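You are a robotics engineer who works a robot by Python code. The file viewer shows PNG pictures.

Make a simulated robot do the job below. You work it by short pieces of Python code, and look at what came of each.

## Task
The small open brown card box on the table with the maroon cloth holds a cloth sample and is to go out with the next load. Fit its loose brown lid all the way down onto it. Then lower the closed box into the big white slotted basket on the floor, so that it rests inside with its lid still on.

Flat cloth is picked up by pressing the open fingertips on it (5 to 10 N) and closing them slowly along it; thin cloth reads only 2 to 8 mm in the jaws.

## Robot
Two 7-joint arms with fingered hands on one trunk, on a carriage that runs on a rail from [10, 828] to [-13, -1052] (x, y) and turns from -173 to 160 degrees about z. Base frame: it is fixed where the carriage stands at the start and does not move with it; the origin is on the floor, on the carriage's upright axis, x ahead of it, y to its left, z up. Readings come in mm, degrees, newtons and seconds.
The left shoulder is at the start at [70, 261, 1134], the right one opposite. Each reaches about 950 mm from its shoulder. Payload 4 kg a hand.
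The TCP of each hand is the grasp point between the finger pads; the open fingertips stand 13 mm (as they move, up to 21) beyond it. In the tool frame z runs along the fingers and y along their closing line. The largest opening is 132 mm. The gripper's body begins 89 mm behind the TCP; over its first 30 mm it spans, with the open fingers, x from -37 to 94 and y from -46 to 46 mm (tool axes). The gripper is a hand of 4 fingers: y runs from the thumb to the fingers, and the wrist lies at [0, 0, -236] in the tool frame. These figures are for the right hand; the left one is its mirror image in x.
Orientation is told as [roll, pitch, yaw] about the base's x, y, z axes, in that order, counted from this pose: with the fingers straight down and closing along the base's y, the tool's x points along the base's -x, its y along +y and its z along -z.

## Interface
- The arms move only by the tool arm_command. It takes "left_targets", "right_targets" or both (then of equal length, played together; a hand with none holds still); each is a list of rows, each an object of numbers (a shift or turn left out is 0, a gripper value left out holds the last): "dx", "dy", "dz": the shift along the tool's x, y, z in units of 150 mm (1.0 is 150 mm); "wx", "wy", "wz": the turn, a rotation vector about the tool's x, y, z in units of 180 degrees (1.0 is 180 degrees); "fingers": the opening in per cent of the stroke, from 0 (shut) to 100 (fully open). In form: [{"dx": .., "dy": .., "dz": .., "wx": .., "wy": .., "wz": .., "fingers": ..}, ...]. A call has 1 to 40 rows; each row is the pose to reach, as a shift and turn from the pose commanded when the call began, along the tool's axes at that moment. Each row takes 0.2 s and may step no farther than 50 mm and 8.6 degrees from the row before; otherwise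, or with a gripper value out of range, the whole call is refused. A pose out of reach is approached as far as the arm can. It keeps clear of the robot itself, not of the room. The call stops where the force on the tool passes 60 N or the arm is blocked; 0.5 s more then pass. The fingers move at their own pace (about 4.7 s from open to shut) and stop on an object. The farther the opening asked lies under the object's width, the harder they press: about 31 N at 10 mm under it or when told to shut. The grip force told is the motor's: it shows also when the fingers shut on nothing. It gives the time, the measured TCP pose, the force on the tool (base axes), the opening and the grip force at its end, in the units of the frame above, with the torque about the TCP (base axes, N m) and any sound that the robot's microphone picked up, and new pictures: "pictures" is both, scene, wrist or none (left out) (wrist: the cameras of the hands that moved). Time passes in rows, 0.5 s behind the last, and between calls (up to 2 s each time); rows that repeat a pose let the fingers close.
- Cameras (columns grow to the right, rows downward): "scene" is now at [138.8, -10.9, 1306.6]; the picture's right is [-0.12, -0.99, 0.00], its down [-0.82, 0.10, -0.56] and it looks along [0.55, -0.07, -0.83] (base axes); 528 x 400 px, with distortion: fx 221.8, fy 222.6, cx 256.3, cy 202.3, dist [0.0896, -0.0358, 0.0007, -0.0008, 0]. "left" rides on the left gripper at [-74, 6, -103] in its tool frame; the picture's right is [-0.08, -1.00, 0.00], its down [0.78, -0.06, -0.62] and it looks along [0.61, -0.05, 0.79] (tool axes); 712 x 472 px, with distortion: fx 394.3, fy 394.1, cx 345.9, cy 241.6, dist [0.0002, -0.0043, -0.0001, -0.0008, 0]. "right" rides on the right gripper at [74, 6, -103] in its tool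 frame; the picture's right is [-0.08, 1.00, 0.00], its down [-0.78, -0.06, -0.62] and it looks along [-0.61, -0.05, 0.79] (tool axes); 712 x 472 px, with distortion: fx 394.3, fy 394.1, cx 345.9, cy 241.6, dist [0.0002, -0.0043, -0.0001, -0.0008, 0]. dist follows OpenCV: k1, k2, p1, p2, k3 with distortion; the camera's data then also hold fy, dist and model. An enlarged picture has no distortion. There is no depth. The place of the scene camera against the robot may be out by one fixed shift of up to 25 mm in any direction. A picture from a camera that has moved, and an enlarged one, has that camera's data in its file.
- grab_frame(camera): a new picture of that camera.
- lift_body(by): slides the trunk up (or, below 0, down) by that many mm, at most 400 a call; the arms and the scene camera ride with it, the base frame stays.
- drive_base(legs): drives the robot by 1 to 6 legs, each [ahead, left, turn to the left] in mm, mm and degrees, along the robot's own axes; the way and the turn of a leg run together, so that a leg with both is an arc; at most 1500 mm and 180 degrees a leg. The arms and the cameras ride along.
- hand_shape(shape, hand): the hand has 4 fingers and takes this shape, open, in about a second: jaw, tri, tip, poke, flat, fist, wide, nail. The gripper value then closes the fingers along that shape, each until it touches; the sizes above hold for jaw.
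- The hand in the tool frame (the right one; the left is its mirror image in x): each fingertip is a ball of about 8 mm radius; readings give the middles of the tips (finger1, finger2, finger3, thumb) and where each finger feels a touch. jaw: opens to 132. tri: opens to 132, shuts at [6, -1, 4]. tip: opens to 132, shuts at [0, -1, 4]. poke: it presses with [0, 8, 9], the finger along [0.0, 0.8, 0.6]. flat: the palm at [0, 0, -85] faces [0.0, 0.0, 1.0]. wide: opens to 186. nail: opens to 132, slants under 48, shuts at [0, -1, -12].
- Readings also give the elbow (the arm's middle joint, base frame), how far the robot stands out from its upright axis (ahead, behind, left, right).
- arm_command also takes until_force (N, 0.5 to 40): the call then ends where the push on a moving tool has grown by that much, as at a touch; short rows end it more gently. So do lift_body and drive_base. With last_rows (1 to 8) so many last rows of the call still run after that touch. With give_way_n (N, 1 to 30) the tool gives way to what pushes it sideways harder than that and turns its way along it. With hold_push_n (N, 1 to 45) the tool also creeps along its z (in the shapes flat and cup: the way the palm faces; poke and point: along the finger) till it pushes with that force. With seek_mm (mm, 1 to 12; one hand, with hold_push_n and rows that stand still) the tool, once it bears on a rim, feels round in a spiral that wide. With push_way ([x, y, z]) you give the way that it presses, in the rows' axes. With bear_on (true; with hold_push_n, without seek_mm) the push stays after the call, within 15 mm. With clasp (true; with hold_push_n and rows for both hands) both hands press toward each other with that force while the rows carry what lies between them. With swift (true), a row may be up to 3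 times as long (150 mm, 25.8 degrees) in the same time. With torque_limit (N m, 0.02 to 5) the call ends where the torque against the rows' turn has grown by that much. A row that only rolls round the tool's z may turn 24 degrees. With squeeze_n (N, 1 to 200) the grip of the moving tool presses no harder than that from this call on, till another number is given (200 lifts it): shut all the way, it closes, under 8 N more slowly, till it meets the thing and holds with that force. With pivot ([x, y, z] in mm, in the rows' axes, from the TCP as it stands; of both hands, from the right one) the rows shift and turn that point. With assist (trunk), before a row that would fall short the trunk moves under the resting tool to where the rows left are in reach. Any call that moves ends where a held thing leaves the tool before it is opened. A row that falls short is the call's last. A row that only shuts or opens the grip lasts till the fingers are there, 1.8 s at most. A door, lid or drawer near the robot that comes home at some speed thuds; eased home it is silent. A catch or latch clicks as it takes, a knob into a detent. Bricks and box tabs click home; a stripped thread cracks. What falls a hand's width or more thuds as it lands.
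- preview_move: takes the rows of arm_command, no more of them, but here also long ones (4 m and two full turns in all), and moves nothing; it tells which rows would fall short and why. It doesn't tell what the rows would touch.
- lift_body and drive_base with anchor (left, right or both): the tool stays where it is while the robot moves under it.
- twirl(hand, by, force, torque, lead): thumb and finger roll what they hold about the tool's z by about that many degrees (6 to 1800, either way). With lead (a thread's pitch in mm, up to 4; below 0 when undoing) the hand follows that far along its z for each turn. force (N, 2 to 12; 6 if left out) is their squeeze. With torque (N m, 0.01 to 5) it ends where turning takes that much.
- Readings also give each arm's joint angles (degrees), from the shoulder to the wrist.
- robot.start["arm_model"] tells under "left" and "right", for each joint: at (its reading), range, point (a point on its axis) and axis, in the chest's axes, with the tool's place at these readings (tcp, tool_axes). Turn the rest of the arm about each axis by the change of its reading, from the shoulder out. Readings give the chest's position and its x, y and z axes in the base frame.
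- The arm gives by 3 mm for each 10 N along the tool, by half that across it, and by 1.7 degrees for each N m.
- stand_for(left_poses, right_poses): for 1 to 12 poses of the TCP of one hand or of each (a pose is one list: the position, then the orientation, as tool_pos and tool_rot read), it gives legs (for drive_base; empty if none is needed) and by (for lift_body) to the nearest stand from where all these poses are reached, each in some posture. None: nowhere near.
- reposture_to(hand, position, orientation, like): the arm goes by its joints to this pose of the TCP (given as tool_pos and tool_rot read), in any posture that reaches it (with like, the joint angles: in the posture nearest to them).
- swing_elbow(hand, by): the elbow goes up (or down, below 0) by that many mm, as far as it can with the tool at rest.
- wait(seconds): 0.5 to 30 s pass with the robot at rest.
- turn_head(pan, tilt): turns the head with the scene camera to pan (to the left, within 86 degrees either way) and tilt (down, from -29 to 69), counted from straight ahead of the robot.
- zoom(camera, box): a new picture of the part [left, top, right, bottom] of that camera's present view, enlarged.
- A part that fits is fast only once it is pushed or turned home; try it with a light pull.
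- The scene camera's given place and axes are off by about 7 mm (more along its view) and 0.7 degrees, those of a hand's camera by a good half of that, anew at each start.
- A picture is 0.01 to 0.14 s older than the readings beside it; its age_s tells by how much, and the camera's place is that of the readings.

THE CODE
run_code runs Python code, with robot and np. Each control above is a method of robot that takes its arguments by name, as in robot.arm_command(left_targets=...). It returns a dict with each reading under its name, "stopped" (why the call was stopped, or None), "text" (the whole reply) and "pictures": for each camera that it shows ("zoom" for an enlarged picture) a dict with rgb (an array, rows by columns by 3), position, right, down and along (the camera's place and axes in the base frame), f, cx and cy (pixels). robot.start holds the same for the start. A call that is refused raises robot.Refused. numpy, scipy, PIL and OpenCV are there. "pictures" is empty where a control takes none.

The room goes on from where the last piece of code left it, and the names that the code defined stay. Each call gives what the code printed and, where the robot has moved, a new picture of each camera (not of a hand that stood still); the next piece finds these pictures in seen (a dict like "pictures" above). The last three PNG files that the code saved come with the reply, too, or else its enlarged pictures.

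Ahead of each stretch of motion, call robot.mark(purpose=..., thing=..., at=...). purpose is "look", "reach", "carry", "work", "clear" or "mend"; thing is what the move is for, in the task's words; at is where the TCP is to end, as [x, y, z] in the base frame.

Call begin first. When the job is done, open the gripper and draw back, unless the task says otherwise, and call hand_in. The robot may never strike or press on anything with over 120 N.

Request:
begin()

```text
The code runs in /workdir/runs/start0.
time_s: 0.0
left_tool_pos: [659.8, 110.7, 1014.9]
left_tool_rot: [0.1, 0.0, -0.1]
left_force: [0.1, -0.4, -0.4]
left_moment: [0.02, 0.0, 0.01]
left_width: 131.7
left_grasp_force: 0.1
left_shape: jaw
left_fingertips: [[-22.8, 73.5, 5.7], [0.1, 73.6, 5.5], [22.8, 74.4, 5.1], [-0.2, -75.9, 3.9]]
left_joint angles: [97.0, 17.4, -82.2, 56.2, -89.9, 101.9, -50.7]
left_elbow: [432.7, 342.6, 1179.4]
right_tool_pos: [559.7, -373.8, 1064.0]
right_tool_rot: [0.0, 0.0, 0.0]
right_force: [-1.1, 0.4, 0.1]
right_moment: [-0.01, -0.01, -0.03]
right_width: 131.9
right_grasp_force: 0.0
right_shape: jaw
right_fingertips: [[23.1, 74.6, 4.4], [0.0, 74.6, 5.1], [-23.3, 73.6, 4.7], [0.0, -75.5, 4.6]]
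right_joint angles: [-29.2, 146.7, 10.5, 87.1, -36.8, 69.2, 97.6]
right_elbow: [248.9, -461.0, 1392.3]
trunk travel left (down, up): [-611.0, 329.0]
robot x, y, heading: [-2.1, 1.5, -0.2]
stands out: [761.0, 218.0, 1039.0, 1263.0]
chest position: [0.6, 0.1, 1134.3]
chest axes: [[1.0, 0.0, 0.0], [0.0, 1.0, 0.0], [0.0, 0.0, 1.0]]
head pan, tilt: [-7.0, 56.1]
at 0 s; pictures: scene, right, left
```

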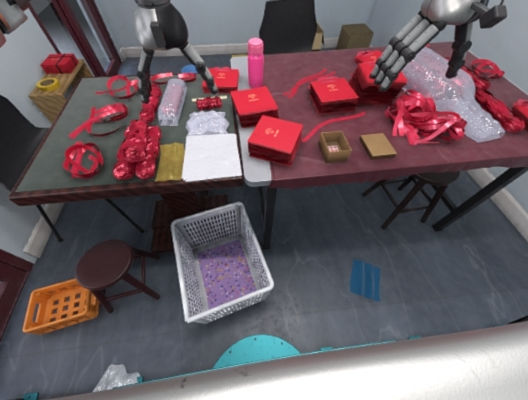

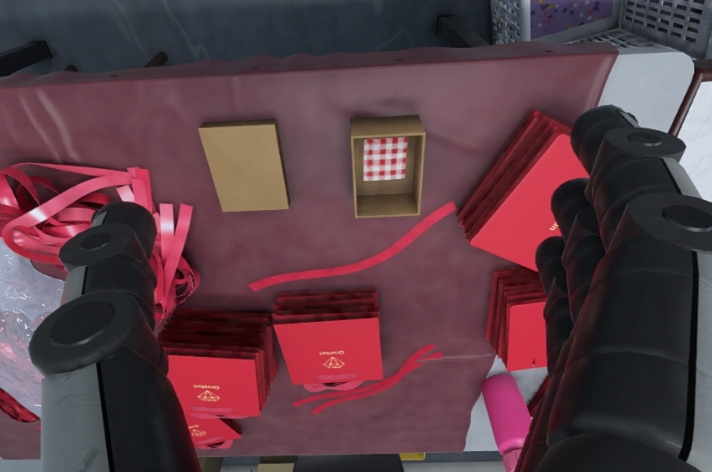

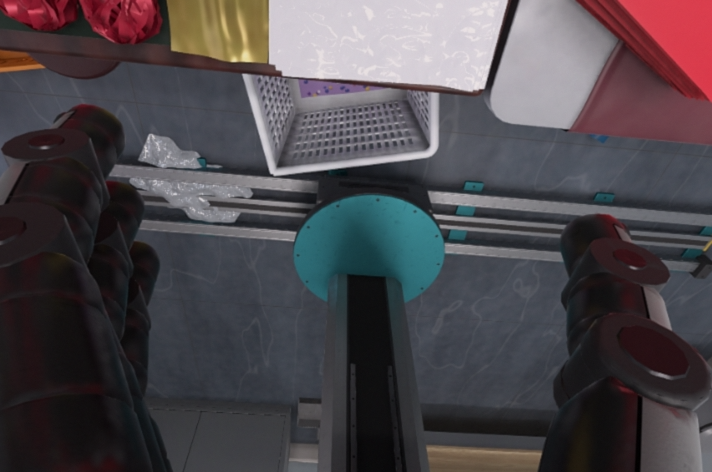

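```python
import json
for k,v in robot.start.items():
    if k=='pictures':
        for c,p in v.items():
            print(c,{a:(b if a!='rgb' else b.shape) for a,b in p.items()})
    elif k in('arm_model',): print(k,v)
print(robot.start.keys())
from PIL import Image
z1=robot.zoom(camera='scene',box=[305,110,405,185])['pictures']['zoom']
z2=robot.zoom(camera='right',box=[320,100,460,230])['pictures']['zoom']
z3=robot.zoom(camera='right',box=[175,100,315,230])['pictures']['zoom']
for i,z in enumerate([z1,z2,z3]):
    Image.fromarray(z['rgb']).save(f'z{i}.png'); print({a:(b if a!='rgb' else b.shape) for a,b in z.items()})
```

```text
scene {'position': array([ 138.8,  -10.9, 1306.6]), 'right': array([-0.1221, -0.9925,  0.    ]), 'down': array([-0.8236,  0.1013, -0.558 ]), 'along': array([ 0.5538, -0.0682, -0.8298]), 'f': 221.8, 'cx': 256.3, 'cy': 202.3, 'fy': 222.6, 'dist': array([ 0.0896, -0.0358,  0.0007, -0.0008,  0.    ]), 'model': 'radial', 'age_s': 0.128, 'rgb': (400, 528, 3)}
right {'position': array([ 485.5, -367.8, 1165.4]), 'right': array([ 7.73e-02,  9.97e-01, -3.00e-04]), 'down': array([ 0.7846, -0.0606,  0.617 ]), 'along': array([ 0.6152, -0.048 , -0.787 ]), 'f': 394.3, 'cx': 345.9, 'cy': 241.6, 'fy': 394.1, 'dist': array([ 0.0002, -0.0043, -0.0001, -0.0008,  0.    ]), 'model': 'radial', 'age_s': 0.112, 'rgb': (472, 712, 3)}
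left {'position': array([ 734.6,  117.2, 1119.3]), 'right': array([ 7.75e-02, -9.97e-01, -1.00e-04]), 'down': array([-0.7852, -0.0611,  0.6162]), 'along': array([-0.6144, -0.0477, -0.7876]), 'f': 394.3, 'cx': 345.9, 'cy': 241.6, 'fy': 394.1, 'dist': array([ 0.0002, -0.0043, -0.0001, -0.0008,  0.    ]), 'model': 'radial', 'age_s': 0.118, 'rgb': (472, 712, 3)}
arm_model {'left': {'at': [97.03, 17.38, -82.23, 56.24, -89.86, 101.93, -50.66], 'range': [[-66.0, 170.0], [-23.0, 147.0], [-147.0, 147.0], [2.0, 144.0], [-164.0, 164.0], [-115.0, 115.0], [-172.0, 172.0]], 'point': [[70.0, 187.9, 0.0], [70.0, 261.0, 0.0], [175.9, 294.4, 13.1], [431.6, 342.6, 48.9], [531.5, 301.3, 70.8], [660.5, 111.9, 117.2], [660.5, 111.9, 62.2]], 'axis': [[0.0, -1.0, 0.0], [-0.1224, 0.0, 0.9925], [-0.9472, -0.2986, -0.1168], [0.1614, -0.129, -0.9784], [-0.7568, 0.6201, -0.2066], [0.6338, 0.7735, 0.0], [0.0001, -0.0001, 1.0]], 'slides': [False, False, False, False, False, False, False], 'tcp': [660.4, 111.9, -119.2], 'tool_axes': [[-1.0, -0.0001, 0.0001], [-0.0001, 1.0, 0.0001], [-0.0001, 0.0001, -1.0]]}, 'right': {'at': [-29.22, 146.68, 10.48, 87.05, -36.79, 69.22, 97.58], 'range': [[-66.0, 170.0], [-23.0, 147.0], [-147.0, 147.0], [2.0, 144.0], [-164.0, 164.0], [-115.0, 115.0], [-172.0, 172.0]], 'point': [[70.0, -188.0, 0.0], [70.0, -261.1, 0.0], [115.6, -322.5, 81.5], [250.4, -461.0, 259.4], [359.7, -465.4, 245.3], [559.4, -373.4, 165.6], [559.4, -373.4, 110.6]], 'axis': [[0.0, -1.0, 0.0], [-0.8727, 0.0, 0.4882], [0.408, -0.5494, 0.7292], [0.105, 0.8216, 0.5602], [0.9267, 0.1235, -0.3549], [-0.132, 0.9913, 0.0004], [-0.0001, 0.0004, -1.0]], 'slides': [False, False, False, False, False, False, False], 'tcp': [559.4, -373.3, -70.7], 'tool_axes': [[-1.0, -0.0001, 0.0001], [-0.0001, 1.0, 0.0004], [-0.0001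, 0.0004, -1.0]]}}
dict_keys(['stopped', 'text', 'time_s', 'left_tool_pos', 'left_tool_rot', 'left_force', 'left_moment', 'left_width', 'left_grasp_force', 'left_shape', 'left_fingertips', 'left_joint angles', 'left_elbow', 'right_tool_pos', 'right_tool_rot', 'right_force', 'right_moment', 'right_width', 'right_grasp_force', 'right_shape', 'right_fingertips', 'right_joint angles', 'right_elbow', 'trunk travel left (down, up)', 'robot x, y, heading', 'stands out', 'chest position', 'chest axes', 'head pan, tilt', 'pictures', 'arm_model'])
{'position': array([ 138.8,  -10.9, 1306.6]), 'right': array([-0.1221, -0.9925,  0.    ]), 'down': array([-0.8236,  0.1013, -0.558 ]), 'along': array([ 0.5538, -0.0682, -0.8298]), 'f': 1201.8, 'cx': -256.9, 'cy': 490.0, 'age_s': 0.128, 'rgb': (399, 528, 3)}
{'position': array([ 485.5, -367.8, 1165.4]), 'right': array([ 7.73e-02,  9.97e-01, -3.00e-04]), 'down': array([ 0.7846, -0.0606,  0.617 ]), 'along': array([ 0.6152, -0.048 , -0.787 ]), 'f': 1438.8, 'cx': 194.8, 'cy': 517.0, 'age_s': 0.112, 'rgb': (475, 712, 3)}
{'position': array([ 485.5, -367.8, 1165.4]), 'right': array([ 7.73e-02,  9.97e-01, -3.00e-04]), 'down': array([ 0.7846, -0.0606,  0.617 ]), 'along': array([ 0.6152, -0.048 , -0.787 ]), 'f': 1439.7, 'cx': 723.8, 'cy': 517.0, 'age_s': 0.112, 'rgb': (475, 712, 3)}
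at 0 s; pictures: z0.png, z1.png, z2.png
```

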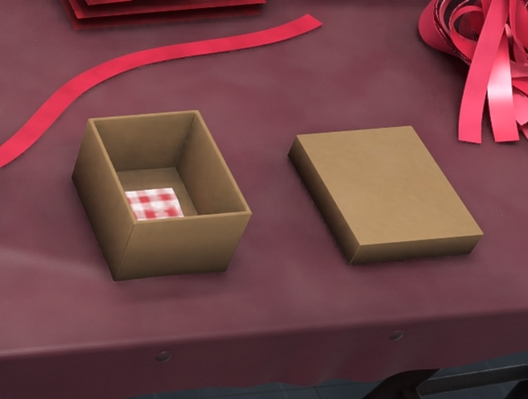

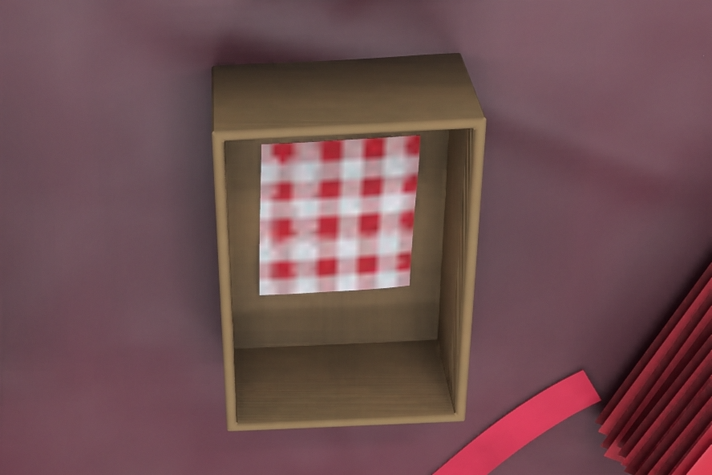

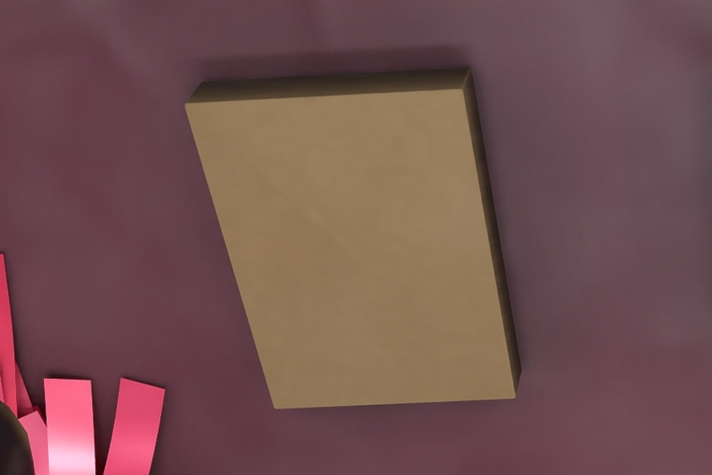

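```python
import cv2
from scipy.spatial.transform import Rotation as Rot
def ray(p,uv):
    u,v=uv
    if 'dist' in p:
        K=np.array([[p['f'],0,p['cx']],[0,p.get('fy',p['f']),p['cy']],[0,0,1.]])
        x,y=cv2.undistortPoints(np.array([[[u,v]]],float),K,np.array(p['dist'],float))[0,0]
    else:
        x=(u-p['cx'])/p['f'];y=(v-p['cy'])/p['f']
    d=x*p['right']+y*p['down']+p['along']
    return np.array(p['position'],float),d/np.linalg.norm(d)
def tri(obs):
    A=np.zeros((3,3));b=np.zeros(3);rs=[]
    for p,uv in obs:
        o,d=ray(p,uv);M=np.eye(3)-np.outer(d,d);A+=M;b+=M@o;rs.append((o,M))
    X=np.linalg.solve(A,b)
    return X,[round(float(np.linalg.norm(M@(X-o))),1) for o,M in rs]
def onz(p,uv,z):
    o,d=ray(p,uv);return o+d*(z-o[2])/d[2]
def proj(p,X):
    X=np.atleast_2d(X)-p['position']
    c=np.stack([X@p['right'],X@p['down'],X@p['along']],1)
    K=np.array([[p['f'],0,p['cx']],[0,p.get('fy',p['f']),p['cy']],[0,0,1.]])
    return cv2.projectPoints(c,np.zeros(3),np.zeros(3),K,np.array(p.get('dist',np.zeros(5)),float))[0][:,0]
np.set_printoptions(precision=1,suppress=True)
bs=[(252,212),(135,222),(89,118),(198,110),(226,270),(114,280)]
br=[(213,131),(486,118),(465,421),(228,431),(213,67),(460,53)]
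ls=[(483,234),(359,245),(297,135),(412,126),(472,253),(351,264)]
lr=[(185,103),(462,89),(515,398),(275,408),(203,82),(470,68)]
print('box')
for a,b in zip(bs,br): print(tri([(z1,a),(z2,b)]))
print('lid')
for a,b in zip(ls,lr): print(tri([(z1,a),(z3,b)]))
zb=robot.zoom(camera='scene',box=[140,190,310,335])['pictures']['zoom']
zl=robot.zoom(camera='left',box=[220,50,460,200])['pictures']['zoom']
zr=robot.zoom(camera='right',box=[470,0,712,160])['pictures']['zoom']
for i,z in enumerate([zb,zl,zr]):
    Image.fromarray(z['rgb']).save(f'z{i}.png')
```

```text
box
(array([ 636.9, -376.4,  805.1]), [2.3, 2.3])
(array([ 638.7, -305.2,  804.3]), [2.8, 2.8])
(array([ 736. , -306.3,  802.2]), [2.5, 2.5])
(array([ 734.8, -378.3,  801.9]), [2.1, 2.1])
(array([ 637.5, -376.6,  756.6]), [3.2, 3.2])
(array([ 639.3, -305.1,  755.1]), [3.2, 3.2])
lid
(array([ 629.6, -533. ,  775.1]), [2.6, 2.6])
(array([ 632.3, -454.8,  772.9]), [2.5, 2.5])
(array([ 736.5, -456.8,  772.1]), [2.1, 2.1])
(array([ 733.6, -535.3,  773.7]), [1.9, 1.9])
(array([ 629. , -532.8,  759.8]), [3.4, 3.4])
(array([ 631.3, -455.1,  758. ]), [3.3, 3.3])
at 0 s; pictures: z0.png, z1.png, z2.png
```

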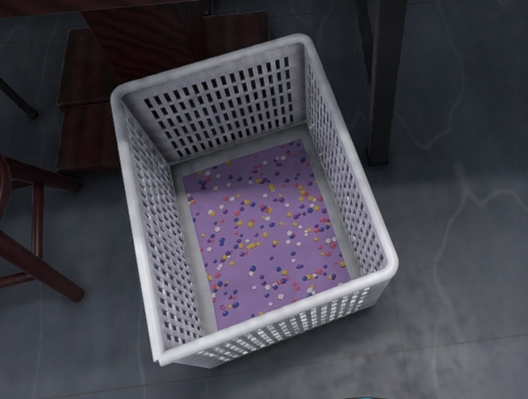

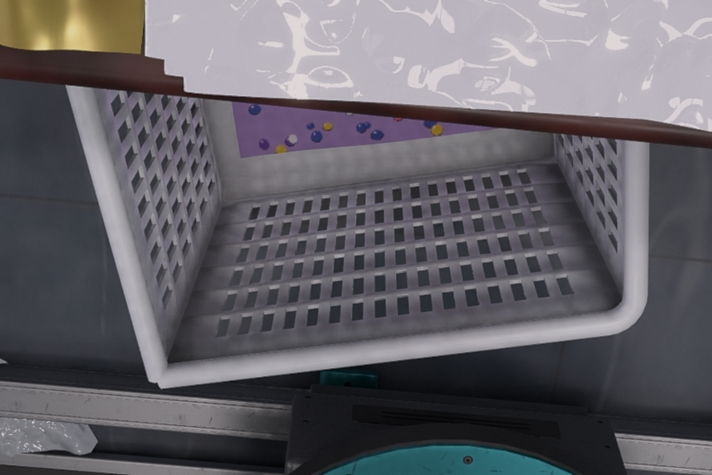

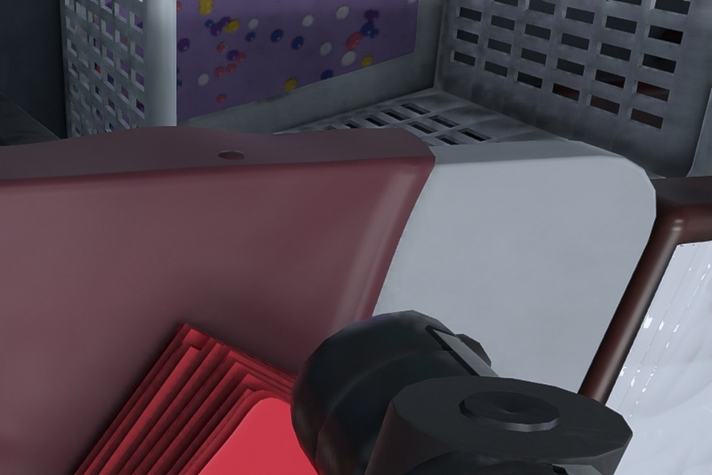

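```python
print(tri([(zb,(160,363)),(zl,(157,386))]))
print(tri([(zb,(396,272)),(zl,(641,326))]))
print('purple',tri([(zb,(183,177)),(zr,(415,52))]))
print('floorcorner',tri([(zb,(171,166)),(zr,(437,88))]))
for z in (260,280,300):
    print(z,[onz(zb,uv,z) for uv in [(160,363),(398,272),(307,35),(110,90)]])
for z in (0,10,20):
    print(z,[onz(zb,uv,z) for uv in [(183,177),(302,139),(171,166),(308,123)]], onz(zl,(241,158),z),onz(zl,(222,206),z),onz(zl,(556,160),z))
S=robot.start['pictures']['scene']
print([onz(S,uv,756) for uv in [(12,197),(243,181),(270,182),(528,162)]])
L=robot.start['pictures']['left']
print([onz(L,uv,756) for uv in [(0,50),(275,75),(485,95),(565,130),(712,140)]])
z=robot.zoom(camera='scene',box=[0,0,528,400])['pictures']['zoom']
a=robot.zoom(camera='scene',box=[0,150,264,350])['pictures']['zoom']
b=robot.zoom(camera='scene',box=[264,30,528,230])['pictures']['zoom']
for i,z in enumerate([a,b]):
    Image.fromarray(z['rgb']).resize((1056,800),Image.LANCZOS).save(f'z{i}.png')
```

```text
(array([282.1, 247. , 304.3]), [4.3, 4.3])
(array([ 363.2, -111.4,  311. ]), [1.5, 1.5])
purple (array([693.3, 291.5,  11.5]), [13.8, 13.8])
floorcorner (array([722.1, 318.1,  14.2]), [15.1, 15.1])
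260 [array([288.8, 253.8, 260. ]), array([ 373.9, -118.2,  260. ]), array([846.9, -12.5, 260. ]), array([767.4, 368.3, 260. ])]
280 [array([286. , 248.7, 280. ]), array([ 369.4, -116.2,  280. ]), array([833.4, -12.4, 280. ]), array([755.4, 361.1, 280. ])]
300 [array([283.1, 243.7, 300. ]), array([ 364.9, -114.1,  300. ]), array([819.9, -12.4, 300. ]), array([743.4, 353.8, 300. ])]
0 [array([685.2, 286.1,   0. ]), array([742.9,  22.2,   0. ]), array([713.9, 312.8,   0. ]), array([780.8,   5.4,   0. ])] [361.2 213.5   0. ] [313.6 231.6   0. ] [382.4 -83.9   0. ]
10 [array([681. , 283.8,  10. ]), array([738.3,  22. ,  10. ]), array([709.5, 310.3,  10. ]), array([775.9,   5.3,  10. ])] [364.5 212.7  10. ] [317.4 230.5  10. ] [385.6 -82.1  10. ]
20 [array([676.8, 281.5,  20. ]), array([733.7,  21.7,  20. ]), array([705.1, 307.9,  20. ]), array([771. ,   5.2,  20. ])] [367.9 211.8  20. ] [321.1 229.5  20. ] [388.7 -80.3  20. ]
[array([610.7, 638.3, 756. ]), array([592.5, -24. , 756. ]), array([ 578. , -108.9,  756. ]), array([ 554.7, -942.6,  756. ])]
[array([634.5, 403.8, 756. ]), array([631.8, 171.7, 756. ]), array([629.3, -17.5, 756. ]), array([ 603. , -103.8,  756. ]), array([ 604.7, -252.1,  756. ])]
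at 0 s; pictures: z0.png, z1.png
```

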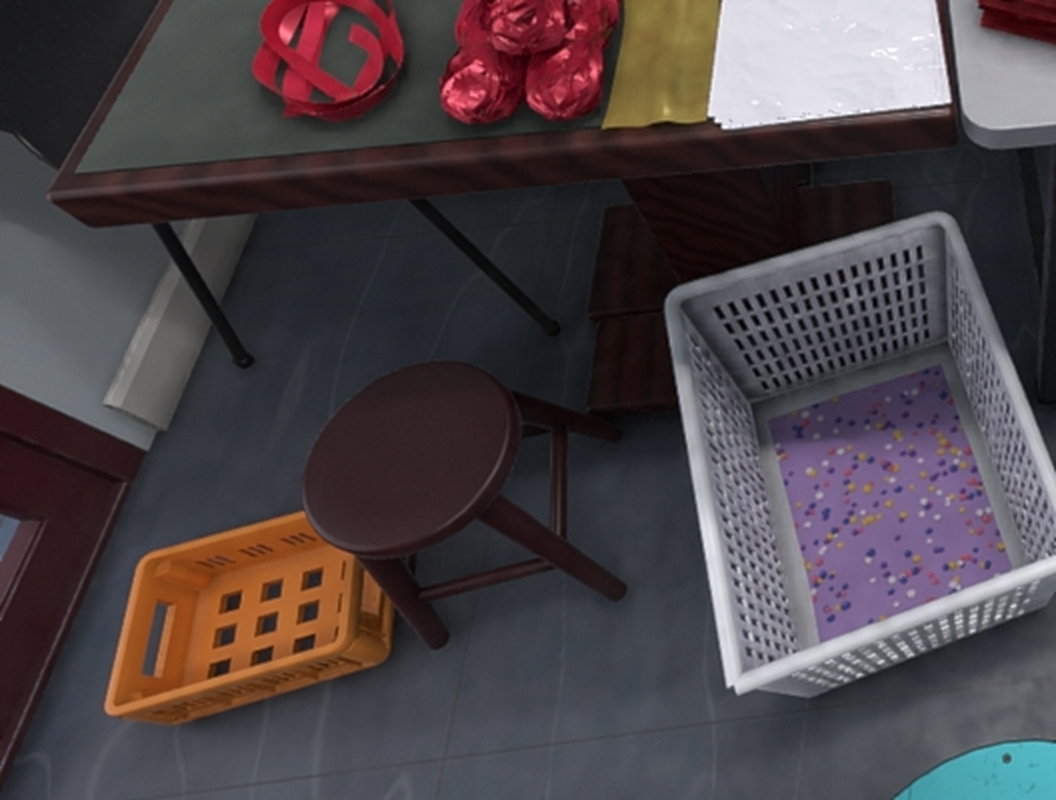

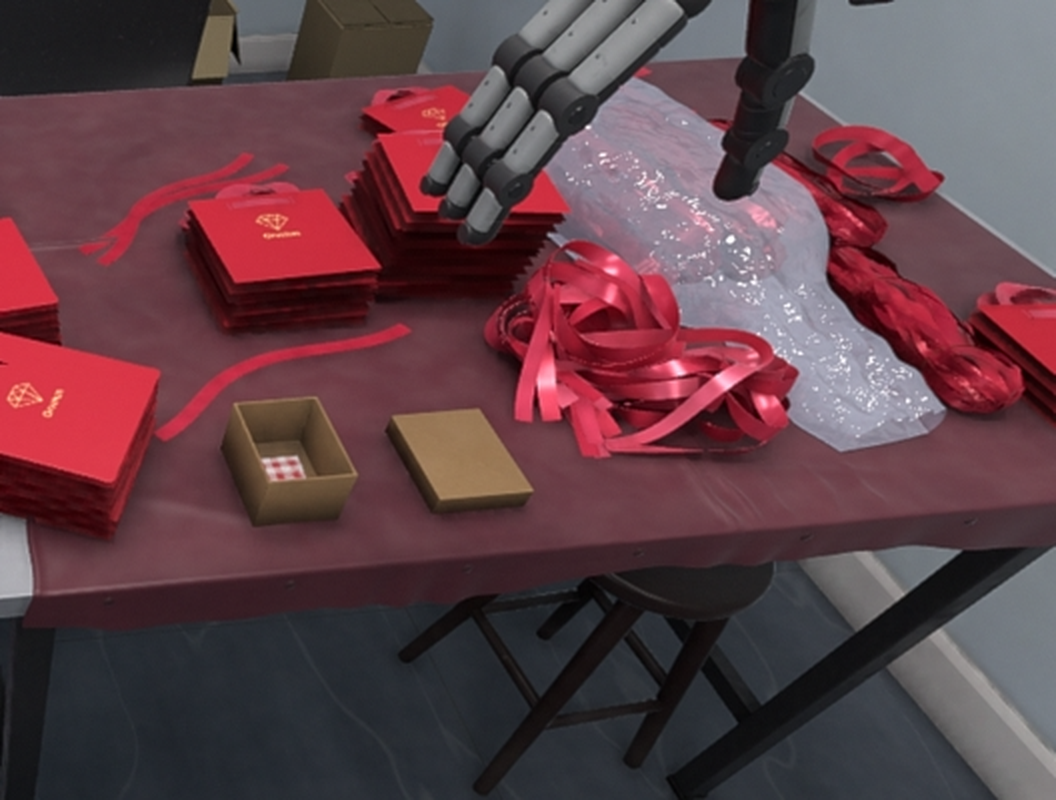

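```python
from scipy.spatial.transform import Slerp
R0=np.diag([-1.,1,-1])
def RM(rpy): return Rot.from_euler('xyz',rpy,degrees=True).as_matrix()@R0
last=robot.start
def row(p0,Ra,p,Rb,f=None):
    d=Ra.T@(np.array(p,float)-p0)/150; w=Rot.from_matrix(Ra.T@Rb).as_rotvec()/np.pi
    r=dict(dx=float(d[0]),dy=float(d[1]),dz=float(d[2]),wx=float(w[0]),wy=float(w[1]),wz=float(w[2]))
    if f is not None: r['fingers']=float(f)
    return r
def show(r,h='right'):
    global last
    last=r
    print('stopped:',r['stopped'],'t',r['time_s'])
    for k in r:
        if k.startswith(h+'_') or k in('sound','trunk travel left (down, up)','robot x, y, heading','chest position'): print(' ',k,r[k])
    extra=[k for k in r if k not in robot.start]
    if extra: print(' extra',{k:r[k] for k in extra})
p0=np.array(last['right_tool_pos']);Ra=RM(last['right_tool_rot'])
pv=robot.preview_move(right_targets=[row(p0,Ra,p,RM([0,0,-1.5])) for p in [(683,-495,860),(683,-495,778),(683,-495,850),(686,-341,850),(686,-341,795),(686,-341,900)]])
print(pv['text'])
print('left wall',[onz(S,uv,0) for uv in [(55,218),(35,262),(20,330),(0,350)]])
print('stool',[onz(S,uv,450) for uv in [(77,272),(133,255),(110,240),(100,288)]])
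print('stool feet',[onz(S,uv,0) for uv in [(158,297),(110,311),(157,256)]])
print('behind',[onz(L,uv,0) for uv in [(200,410),(290,415),(500,405),(500,440)]])
print('bags',[onz(S,uv,756) for uv in [(289,165),(250,157)]],[onz(S,uv,805) for uv in [(303,124),(292,155)]])
print('ribbon',[onz(z3,uv,760) for uv in [(165,390),(122,378)]])
print(robot.stand_for(right_poses=[[470,100,45,0,0,12],[470,100,400,0,0,12]])['text'])
print(robot.stand_for(right_poses=[[470,100,45,0,0,102],[470,100,400,0,0,102]])['text'])
```

```text
right hand would fall short: row 1, 2, 3, 4, 5, 6 (row 1: joint 1, 2 at its end (1 is at the shoulder); short by 6.0 mm and 0.0 degrees; another posture of the arm reaches the last pose; with assist the robot looks for a place from which the rows are in reach)
right fingertips at the last pose, as now bent (base frame): [[665.0, -266.0, 894.0], [688.0, -266.0, 894.0], [711.0, -267.0, 894.0], [684.0, -415.0, 895.0]]
left wall [array([1049.6, 1190.1,    0. ]), array([ 758. , 1193.8,    0. ]), array([ 405.3, 1126. ,    0. ]), array([ 327.1, 1186.7,    0. ])]
stool [array([484.3, 615.2, 450. ]), array([523.5, 428.6, 450. ]), array([601. , 529.9, 450. ]), array([413.7, 518.3, 450. ])]
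stool feet [array([466.5, 483.2,   0. ]), array([433.3, 715.2,   0. ]), array([699.8, 520. ,   0. ])]
behind [array([-1354.6,   746.6,     0. ]), array([-1369.6,   261.5,     0. ]), array([-1180.5,  -858. ,    -0. ]), array([-1564.9,  -983.4,     0. ])]
bags [array([ 642.1, -183.5,  756. ]), array([695.3, -57.5, 756. ])] [array([ 781.2, -255.3,  805. ]), array([ 637.9, -186. ,  805. ])]
ribbon [array([ 734.1, -574.8,  760. ]), array([ 728.4, -587.6,  760. ])]
legs: [[0.8, 62.9, 0.0]]
by: -600.0
legs: [[0.8, 62.9, 0.0]]
by: -600.0
at 0 s; pictures: scene
```

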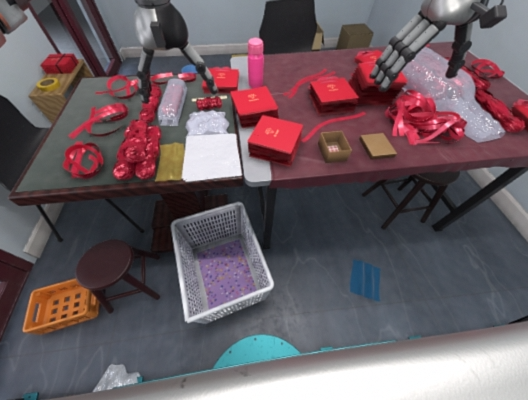

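```python
from scipy.optimize import least_squares
AM=robot.start['arm_model']
def fk(h,q,chest=(0.6,0.1,1134.3),hd=0):
    m=AM[h];R=np.eye(3);t=np.zeros(3);pts=[]
    for i in range(7):
        p=np.array(m['point'][i]);a=np.array(m['axis'][i]);a=a/np.linalg.norm(a)
        pts.append(R@p+t)
        Ri=Rot.from_rotvec(a*np.radians(q[i]-m['at'][i])).as_matrix()
        t=R@(p-Ri@p)+t;R=R@Ri
    C=Rot.from_euler('z',hd,degrees=True).as_matrix();c=np.array(chest)
    return C@(R@np.array(m['tcp'])+t)+c, C@R@np.array(m['tool_axes']).T, np.array(pts)@C.T+c
def ik(h,p,R,q0,chest=(0.6,0.1,1134.3),hd=0,w=0.02,mar=1):
    rg=np.array(AM[h]['range']);q0=np.clip(np.array(q0,float),rg[:,0]+mar+.01,rg[:,1]-mar-.01)
    def f(q):
        a,b,_=fk(h,q,chest,hd)
        return np.r_[a-p,300*Rot.from_matrix(b.T@R).as_rotvec(),w*(q-q0)]
    s=least_squares(f,q0,bounds=(rg[:,0]+mar,rg[:,1]-mar))
    return s.x,np.linalg.norm(s.fun[:6])
qr=np.array(last['right_joint angles'])
for p in [(683,-495,860),(683,-495,778),(686,-341,850),(686,-341,795)]:
    q,e=ik('right',np.array(p),RM([0,0,-1.5]),qr);print(p,q,round(e,1),fk('right',q)[2][3])
rng=np.random.default_rng(0);rg=np.array(AM['right']['range'])
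sol=[]
for i in range(40):
    q,e=ik('right',np.array((683,-495,860)),RM([0,0,-1.5]),rng.uniform(rg[:,0],rg[:,1])*0.8,w=0.005)
    if e<1: sol.append(q)
for q in sorted(sol,key=lambda q:q[0]): print(q,fk('right',q)[2][3])
```

```text
(683, -495, 860) [-65.  146.    8.7  54.2 -24.9  59.3  76.3] 10.4 [ 366.  -465.4 1237.9]
(683, -495, 778) [-65.  146.    1.7  65.6 -19.3  43.3  74. ] 45.3 [ 364.2 -468.6 1236.7]
(686, -341, 850) [-65.  146.   29.7  68.9 -48.4  56.7 103.3] 31.0 [ 369.9 -456.5 1243.8]
(686, -341, 795) [-65.  146.   23.1  74.  -45.3  46.7 102.2] 54.3 [ 368.9 -459.2 1241.6]
[  58.    29.7  -22.2   63.3   38.1 -114.   -84.1] [ 365.5 -435.3  984.4]
[  58.    29.7  -22.2   63.3   38.1 -114.   -84.1] [ 365.5 -435.3  984.4]
[  58.    29.7  -22.2   63.3   38.1 -114.   -84.1] [ 365.5 -435.3  984.4]
[  58.    29.7  -22.2   63.3   38.1 -114.   -84.1] [ 365.5 -435.3  984.4]
[  59.5   29.7   -1.2   50.8 -163.   112.6   72.6] [ 365.5 -445.1  996.7]
[  59.8   34.8  -31.9   65.2   48.5 -110.8  -79. ] [ 356.4 -460.2  998.5]
[  61.2   33.6  -11.5   48.6 -152.4  109.9   76.7] [ 360.5 -461.8 1010.2]
[  62.2    9.5   16.    52.2  -10.7 -114.  -108.7] [ 408.3 -331.   990. ]
[  62.3   35.2  -16.6   47.7 -147.5  108.4   78.4] [ 358.6 -468.6 1017.1]
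[  62.4   38.8  -40.8   66.4   56.8 -107.2  -75.5] [ 350.  -478.8 1014.8]
[  62.7   35.8  -18.3   47.4 -145.9  107.9   78.9] [ 358.  -470.8 1019.5]
[  68.4    2.4   36.8   47.3  -34.9 -107.7 -118. ] [ 425.1 -295.5 1020.6]
[  70.4    0.9   43.    46.2  -41.5 -105.5 -119.9] [ 428.8 -288.1 1030.8]
[ 74.5  -4.   69.8  67.8 111.9 101.   32.7] [ 433.6 -264.2 1044.7]
[  83.7   -4.    81.4   42.4  -79.7  -90.7 -126.3] [ 442.7 -265.6 1097.6]
[  84.9   -4.1   85.1   42.3  -83.2  -89.3 -126.5] [ 443.2 -265.2 1103.9]
[ 99.5  -3.5 113.4  68.1  72.   73.   31.6] [ 441.2 -266.7 1183.7]
[101.6  -2.3 117.3  67.7  68.   70.6  32.7] [ 439.3 -273.7 1195.2]
[ 105.6    3.4  146.    47.2 -144.8  -65.7 -118.1] [ 434.9 -300.5 1208.7]
[ 106.    40.  -146.    45.4  -46.9   69.6   82.5] [ 363.1 -486.9 1191.2]
[ 106.    40.  -146.    45.4  -46.9   69.6   82.5] [ 363.1 -486.9 1191.2]
at 0 s; pictures: none, as the robot has not moved
```

```python
for tgt in [(675,-488,900)]:
  for seed in ([75,45,-50,45,-120,100,85],[88,45,-80,45,-95,88,85],[100,45,-110,45,-70,80,85],[108,42,-130,45,-55,75,85]):
    q,e=ik('right',np.array(tgt),RM([0,0,-1.5]),seed)
    print('goal',q,round(e,2))
    for s in np.linspace(0,1,9):
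        p,R,pts=fk('right',qr+(q-qr)*s)
        a=np.array(tgt)-p0;u=np.clip((p-p0)@a/(a@a),0,1)
        print('  ',round(s,2),p,'dev',round(np.linalg.norm(p-p0-u*a)),'z',R[:,2].round(2),'elbow',pts[3])
print('right wall',[onz(S,uv,0) for uv in [(528,185),(490,210),(440,230)]])
```

```text
goal [  74.2   44.5  -49.8   48.2 -118.2  103.    88. ] 0.0
   0.0 [ 559.9 -372.9 1063.7] dev 1 z [ 0.  0. -1.] elbow [ 250.9 -460.8 1393.8]
   0.12 [ 536.9 -514.3 1110.4] dev 148 z [ 0.1 -0.  -1. ] elbow [ 173.4 -528.2 1374.7]
   0.25 [ 491.1 -627.1 1105.2] dev 258 z [ 0.2 -0.  -1. ] elbow [ 112.9 -581.1 1322.7]
   0.38 [ 454.1 -697.2 1053.4] dev 320 z [ 0.2  0.  -1. ] elbow [  82.3 -616.7 1249. ]
   0.5 [ 447.7 -719.   977.2] dev 329 z [ 0.2  0.1 -1. ] elbow [  88.  -632.8 1169.5]
   0.62 [ 477.6 -696.4  905.1] dev 287 z [ 0.1  0.1 -1. ] elbow [ 128.5 -628.9 1100.9]
   0.75 [ 535.7 -640.8  861. ] dev 210 z [ 0.1  0.2 -1. ] elbow [ 195.2 -605.1 1057.8]
   0.88 [ 606.6 -566.8  858.2] dev 112 z [ 0.   0.1 -1. ] elbow [ 273.9 -563.  1049.2]
   1.0 [ 675. -488.  900.] dev 0 z [-0.  0. -1.] elbow [ 347.9 -505.1 1076.7]
goal [ 86.9  47.7 -82.   46.9 -95.4  92.7  90.5] 0.0
   0.0 [ 559.9 -372.9 1063.7] dev 1 z [ 0.  0. -1.] elbow [ 250.9 -460.8 1393.8]
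   0.12 [ 531.9 -525.9 1109.5] dev 159 z [ 0.1 -0.  -1. ] elbow [ 166.8 -527.9 1377.8]
   0.25 [ 478.3 -641.1 1095.4] dev 273 z [ 0.2  0.  -1. ] elbow [ 101.8 -580.8 1325.5]
   0.38 [ 438.9 -703.5 1030.6] dev 329 z [ 0.2  0.1 -1. ] elbow [  70.4 -616.3 1250.6]
   0.5 [ 436.8 -710.8  945.2] dev 327 z [ 0.2  0.2 -1. ] elbow [  79.1 -632.9 1171.5]
   0.62 [ 473.5 -673.8  872.4] dev 275 z [ 0.1  0.3 -0.9] elbow [ 124.9 -630.  1107.7]
   0.75 [ 535.6 -611.3  835.5] dev 197 z [ 0.1  0.3 -1. ] elbow [ 196.1 -608.1 1074.6]
   0.88 [ 606.9 -544.2  844. ] dev 105 z [ 0.   0.2 -1. ] elbow [ 275.4 -569.1 1080.2]
   1.0 [ 675. -488.  900.] dev 0 z [-0.  0. -1.] elbow [ 344.2 -515.6 1123.8]
goal [ 100.    46.7 -113.8   47.3  -73.6   82.7   89.7] 0.0
   0.0 [ 559.9 -372.9 1063.7] dev 1 z [ 0.  0. -1.] elbow [ 250.9 -460.8 1393.8]
   0.12 [ 525.4 -538.  1106.1] dev 170 z [ 0.1  0.  -1. ] elbow [ 159.2 -530.  1378.3]
   0.25 [ 464.3 -654.1 1078.7] dev 285 z [ 0.2  0.1 -1. ] elbow [  89.9 -583.8 1322. ]
   0.38 [ 425.1 -704.5  997.4] dev 334 z [ 0.2  0.2 -0.9] elbow [  59.9 -618.9 1241.8]
   0.5 [ 430.8 -692.3  902.1] dev 318 z [ 0.2  0.3 -0.9] elbow [  75.5 -633.9 1161. ]
   0.62 [ 475.4 -637.2  830.8] dev 259 z [ 0.1  0.4 -0.9] elbow [ 130.3 -628.7 1102.4]
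   0.75 [ 539.8 -568.4  803.5] dev 185 z [ 0.   0.4 -0.9] elbow [ 207.8 -604.9 1082.3]
   0.88 [ 609.  -513.5  825.4] dev 103 z [-0.   0.3 -1. ] elbow [ 286.4 -565.  1106.4]
   1.0 [ 675. -488.  900.] dev 0 z [-0.  0. -1.] elbow [ 345.2 -512.3 1169.7]
goal [ 107.6   43.8 -134.    48.5  -58.9   76.2   87.4] 0.0
   0.0 [ 559.9 -372.9 1063.7] dev 1 z [ 0.  0. -1.] elbow [ 250.9 -460.8 1393.8]
   0.12 [ 520.7 -545.1 1101.7] dev 175 z [ 0.1  0.  -1. ] elbow [ 154.5 -532.6 1377.2]
   0.25 [ 455.7 -659.4 1063.1] dev 290 z [ 0.2  0.1 -1. ] elbow [  83.1 -587.4 1316.3]
   0.38 [ 418.9 -698.9  969.7] dev 331 z [ 0.3  0.3 -0.9] elbow [  55.8 -621.8 1231.2]
   0.5 [ 430.9 -670.7  869.1] dev 306 z [ 0.2  0.4 -0.9] elbow [  77.9 -634.5 1148.9]
   0.62 [ 479.7 -602.6  800.7] dev 247 z [ 0.1  0.5 -0.9] elbow [ 140.1 -626.2 1094.6]
   0.75 [ 543.4 -531.7  780.5] dev 183 z [ 0.   0.5 -0.9] elbow [ 222.1 -599.2 1084.7]
   0.88 [ 610.1 -489.   811. ] dev 110 z [-0.   0.3 -0.9] elbow [ 298.9 -556.8 1122.6]
   1.0 [ 675. -488.  900.] dev 0 z [-0.  0. -1.] elbow [ 348.3 -502.7 1199.5]
right wall [array([  923.3, -2051.1,     0. ]), array([  762.9, -1643.7,     0. ]), array([  661.7, -1243.7,     0. ])]
at 0 s; pictures: none, as the robot has not moved
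```

```python
views=[dict(cam='scene',pic=z1,what=['box','lid'],rd=robot.start),dict(cam='right',pic=z2,what=['box'],rd=robot.start),dict(cam='right',pic=z3,what=['lid'],rd=robot.start)]
robot.mark(purpose='reach',thing='loose brown lid',at=[655,-480,915])
q,e=ik('right',np.array([655,-480,915.]),RM([0,0,-1.5]),[87,47,-82,47,-95,92,90]);print(q,e)
try:
    r=robot.reposture_to(hand='right',position=[655,-480,915],orientation=[0,0,-1.5],like=[float(x) for x in q])
    show(r)
except robot.Refused as ex: print('refused',ex)
```

```text
[ 87.8  51.3 -82.   54.8 -94.7  94.3  94.8] 0.002138282227564717
stopped: None t 4.1
  right_tool_pos [656.1, -480.8, 914.9]
  right_tool_rot [-0.1, 0.0, -1.6]
  right_force [0.2, -0.2, -0.4]
  right_moment [0.0, 0.04, 0.02]
  right_width 132.0
  right_grasp_force 0.0
  right_shape jaw
  right_fingertips [[23.1, 74.6, 4.4], [0.0, 74.6, 5.1], [-23.3, 73.6, 4.7], [0.0, -75.5, 4.6]]
  right_joint angles [87.3, 51.0, -80.7, 54.5, -95.7, 94.9, 94.6]
  right_elbow [328.6, -528.9, 1124.7]
  trunk travel left (down, up) [-611.0, 329.0]
  robot x, y, heading [-2.1, 1.5, -0.2]
  chest position [0.1, -0.1, 1133.2]
at 4 s; pictures: scene, right
```

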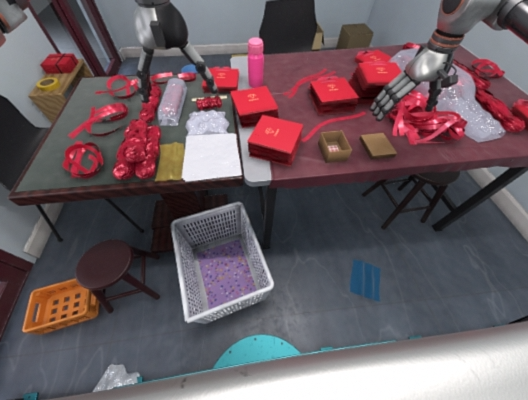

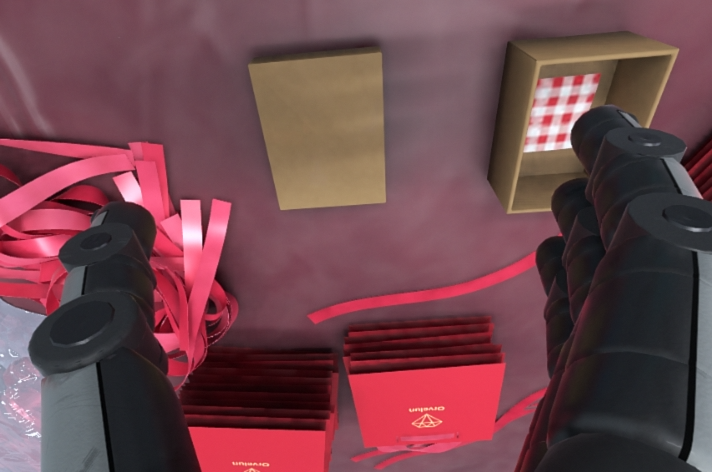

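```python
def zoom(cam,box,name=None):
    z=robot.zoom(camera=cam,box=box)['pictures']['zoom']
    if name: Image.fromarray(z['rgb']).save(name)
    return z
rd1=last
y1=zoom('right',[230,30,410,225],'z0.png')
y2=zoom('right',[475,20,695,225],'z1.png')
y3=zoom('scene',[360,50,460,125],'z2.png')
for z in (y1,y2,y3): print({a:(np.round(b,4).tolist() if a!='rgb' else b.shape) for a,b in z.items()})
```

```text
{'position': [582.2, -472.3, 1018.1], 'right': [0.1067, 0.9943, -0.0015], 'down': [0.7837, -0.0832, 0.6156], 'along': [0.612, -0.0668, -0.7881], 'f': 959.0, 'cx': 418.6, 'cy': 515.0, 'age_s': 0.123, 'rgb': (475, 712, 3)}
{'position': [582.2, -472.3, 1018.1], 'right': [0.1067, 0.9943, -0.0015], 'down': [0.7837, -0.0832, 0.6156], 'along': [0.612, -0.0668, -0.7881], 'f': 906.6, 'cx': -141.0, 'cy': 512.8, 'age_s': 0.123, 'rgb': (475, 712, 3)}
{'position': [138.8, -11.0, 1305.7], 'right': [-0.1221, -0.9925, 0.0], 'down': [-0.8237, 0.1014, -0.558], 'along': [0.5538, -0.0681, -0.8299], 'f': 1223.7, 'cx': -547.3, 'cy': 804.7, 'age_s': 0.106, 'rgb': (399, 528, 3)}
at 4 s; pictures: z0.png, z1.png, z2.png
```

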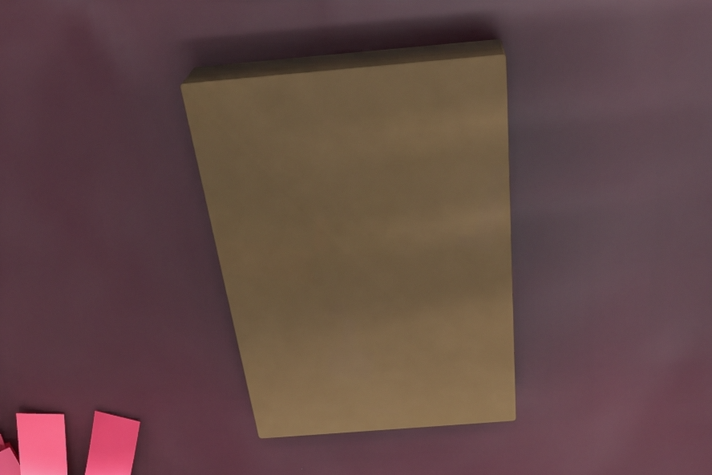

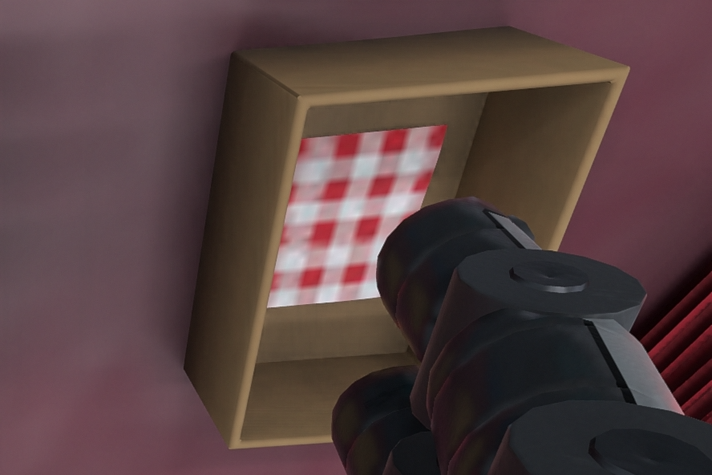

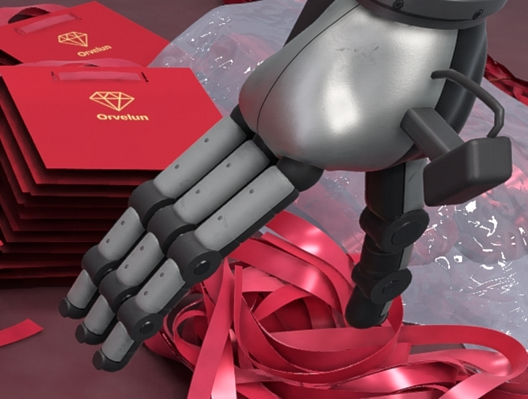

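```python
# corner code: (sx,sy,top)
C=[(-1,-1,1),(-1,1,1),(1,1,1),(1,-1,1),(-1,-1,0),(-1,1,0)]
obs=[]
for c,a,b in zip(C,bs,br): obs+= [('scene',0,z1,'box',c,a),('right',0,z2,'box',c,b)]
for c,a,b in zip(C,ls,lr): obs+= [('scene',0,z1,'lid',c,a),('right',0,z3,'lid',c,b)]
obs+=[('scene',0,z1,'box',(1,1,0),(71,176)),('scene',0,z1,'lid',(1,1,0),(288,155)),('right',0,z3,'lid',(1,1,0),(521,372))]
for c,a in zip(C,[(180.5,85),(506,54),(516,420),(259,438),(195,67),(501,40)]): obs.append(('right',1,y1,'lid',c,a))
for c,a in [((-1,-1,1),(299,96)),((-1,1,1),(630,67)),((1,-1,1),(230,449)),((-1,-1,0),(232,52)),((-1,1,0),(510,26)),((1,-1,0),(184,369))]: obs.append(('right',1,y2,'box',c,a))
def corner(o,zt,c):
    a=np.radians(o[2]);u=np.array([np.cos(a),np.sin(a),0]);v=np.array([-np.sin(a),np.cos(a),0])
    return np.array([o[0],o[1],zt+c[2]*o[5]])+u*c[0]*o[3]/2+v*c[1]*o[4]/2
def corr(p,e,n=None):
    A=np.stack([p['right'],p['down'],p['along']],1)
    U,_,Vt=np.linalg.svd(A);A=U@Vt
    pos=p['position']+A@e[:3];A=A@Rot.from_rotvec(np.radians(e[3:6])).as_matrix()
    if n is not None:
        pos=pos+n[:3];A=Rot.from_rotvec(np.radians(n[3:])).as_matrix()@A
    q=dict(p);q.update(position=pos,right=A[:,0],down=A[:,1],along=A[:,2]);return q
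def BA(obs,nv):
    x0=np.r_[686.6,-341.5,-1.2,98,72,49, 683,-495,-1.6,104,78.5,16, 756, np.zeros(12),np.zeros(6*nv)]
    def f(x):
        r=[]
        for cam,vi,p,w,c,uv in obs:
            pp=corr(p,x[13:19]) if cam=='scene' else corr(p,x[19:25],x[25+6*vi:31+6*vi])
            r+=list((proj(pp,corner(x[0:6] if w=='box' else x[6:12],x[12],c))[0]-uv)/(1.0 if c[2] else 1.5))
        r+=list(x[13:19]/[8,8,10,.5,.5,.5])+list(x[19:25]/[2,2,3,.3,.3,.3])+list(x[25:]/np.tile([.4,.4,.4,.06,.06,.06],nv))
        return np.array(r)
    s=least_squares(f,x0);sd=np.sqrt(np.diag(np.linalg.inv(s.jac.T@s.jac)))
    with np.printoptions(precision=2):
        print('rms',np.sqrt(np.mean(s.fun[:2*len(obs)]**2)));print('box',s.x[:6],sd[:6]);print('lid',s.x[6:12],sd[6:12]);print('table',s.x[12],sd[12]);print('scene',s.x[13:19]);print('right',s.x[19:25],sd[19:25]);print(s.x[25:])
    return s.x
X=BA(obs,2)
```

```text
rms 0.5049777525833552
box [ 695.78 -341.17   -0.85   99.35   74.12   48.91] [2.66 2.16 0.23 0.44 0.31 0.44]
lid [ 693.47 -500.83   -0.97  107.62   82.38   16.8 ] [2.62 2.2  0.24 0.49 0.38 0.42]
table 741.7092347308104 2.9794137161087115
scene [-11.93   9.73  -0.94   0.68   0.05   0.44]
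right [-0.93  0.52  0.06  0.1  -0.02 -0.4 ] [1.95 1.95 2.89 0.15 0.15 0.2 ]
[ 0.23 -0.15  0.12 -0.04 -0.03  0.01 -0.21  0.11 -0.11  0.03  0.03  0.  ]
at 4 s; pictures: none, as the robot has not moved
```

```python
cmd=dict(p=np.array([655.6,-480.5,914.9]),R=RM([0,0,-1.5]))
def ease(n): 
    t=np.arange(1,n+1)/n; return 0.5*(t*t*(3-2*t))+0.5*t
def line(p,rpy,n,f=None,e=True,frm=None):
    pa=np.array(last['right_tool_pos']) if frm is None else frm[0];Ra=RM(last['right_tool_rot']) if frm is None else frm[1]
    sl=Slerp([0,1],Rot.from_matrix([Ra,RM(rpy)]))
    ss=ease(n) if e else np.arange(1,n+1)/n
    return [row(pa,Ra,pa+(np.array(p)-pa)*s,sl(min(s,1)).as_matrix(),f) for s in ss]
robot.mark(purpose='reach',thing='loose brown lid',at=[693.5,-500,764])
rows=line([693.5,-499.8,792],[0,0,-1.0],7,f=78)
print(robot.preview_move(right_targets=rows)['text'])
r=robot.arm_command(right_targets=rows);show(r)
```

```text
every row is in reach
right fingertips at the last pose, as now bent (base frame): [[671.0, -424.0, 787.0], [694.0, -425.0, 787.0], [717.0, -425.0, 787.0], [691.0, -574.0, 788.0]]
stopped: None t 6.0
  right_tool_pos [693.7, -500.0, 791.6]
  right_tool_rot [0.2, 0.1, -1.0]
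  right_force [0.0, -0.3, -0.1]
  right_moment [0.03, 0.03, 0.02]
  right_width 102.3
  right_grasp_force 0.1
  right_shape jaw
  right_fingertips [[22.6, 60.3, 4.8], [-0.7, 59.7, 5.4], [-23.4, 60.1, 5.5], [-0.1, -60.7, 4.1]]
  right_joint angles [77.5, 41.3, -80.6, 33.0, -95.8, 82.7, 82.4]
  right_elbow [364.5, -485.0, 1073.1]
  trunk travel left (down, up) [-611.0, 329.0]
  robot x, y, heading [-2.1, 1.5, -0.2]
  chest position [-0.0, -0.1, 1133.2]
 extra {"right joints allow a turn about the tool's z of": [90.0, -250.0]}
at 6 s; pictures: scene, right
```

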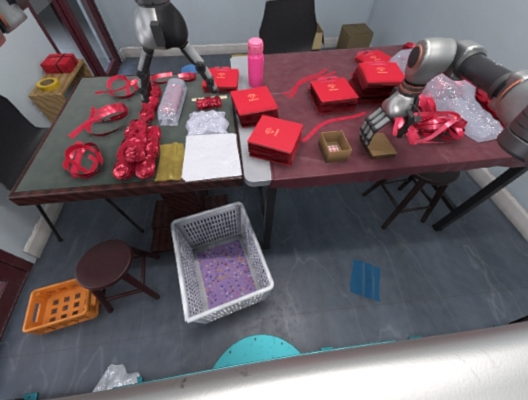

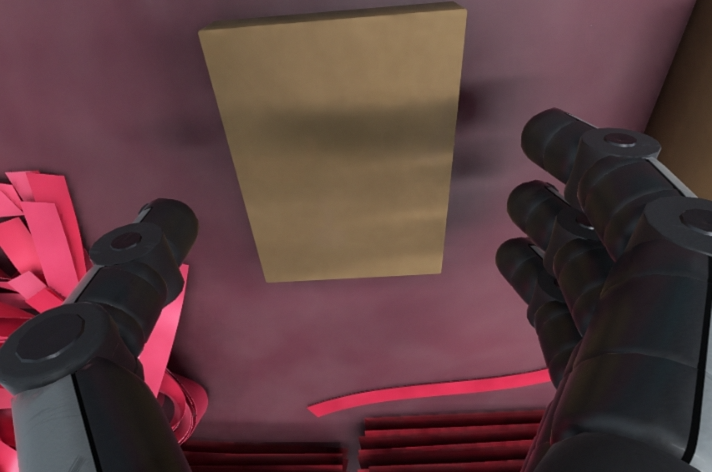

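```python
rd2=last
w1=zoom('right',[130,0,560,290],'z0.png')
w2=zoom('scene',[335,95,435,170],'z1.png')
def draw(p,pts,name,sc=2):
    im=cv2.resize(p['rgb'],None,fx=sc,fy=sc,interpolation=cv2.INTER_CUBIC)
    for u,v in pts: cv2.circle(im,(int(round((u+.5)*sc)),int(round((v+.5)*sc))),3,(0,255,0),-1)
    Image.fromarray(im).save(name)
print(proj(corr(w1,X[19:25]),np.array([corner(X[6:12],X[12],c) for c in C])))
tips=np.array(last['right_fingertips'])@RM(last['right_tool_rot']).T+last['right_tool_pos']
draw(w2,proj(corr(w2,X[13:19]),tips),'z1.png')
g=seen['right'];draw(g,proj(corr(g,X[19:25]),tips),'z2.png')
```

```text
[[109.5  50.1]
 [552.4  13.2]
 [509.5 448. ]
 [223.8 463. ]
 [134.   34.6]
 [532.6   1. ]]
at 6 s; pictures: z0.png, z1.png, z2.png
```

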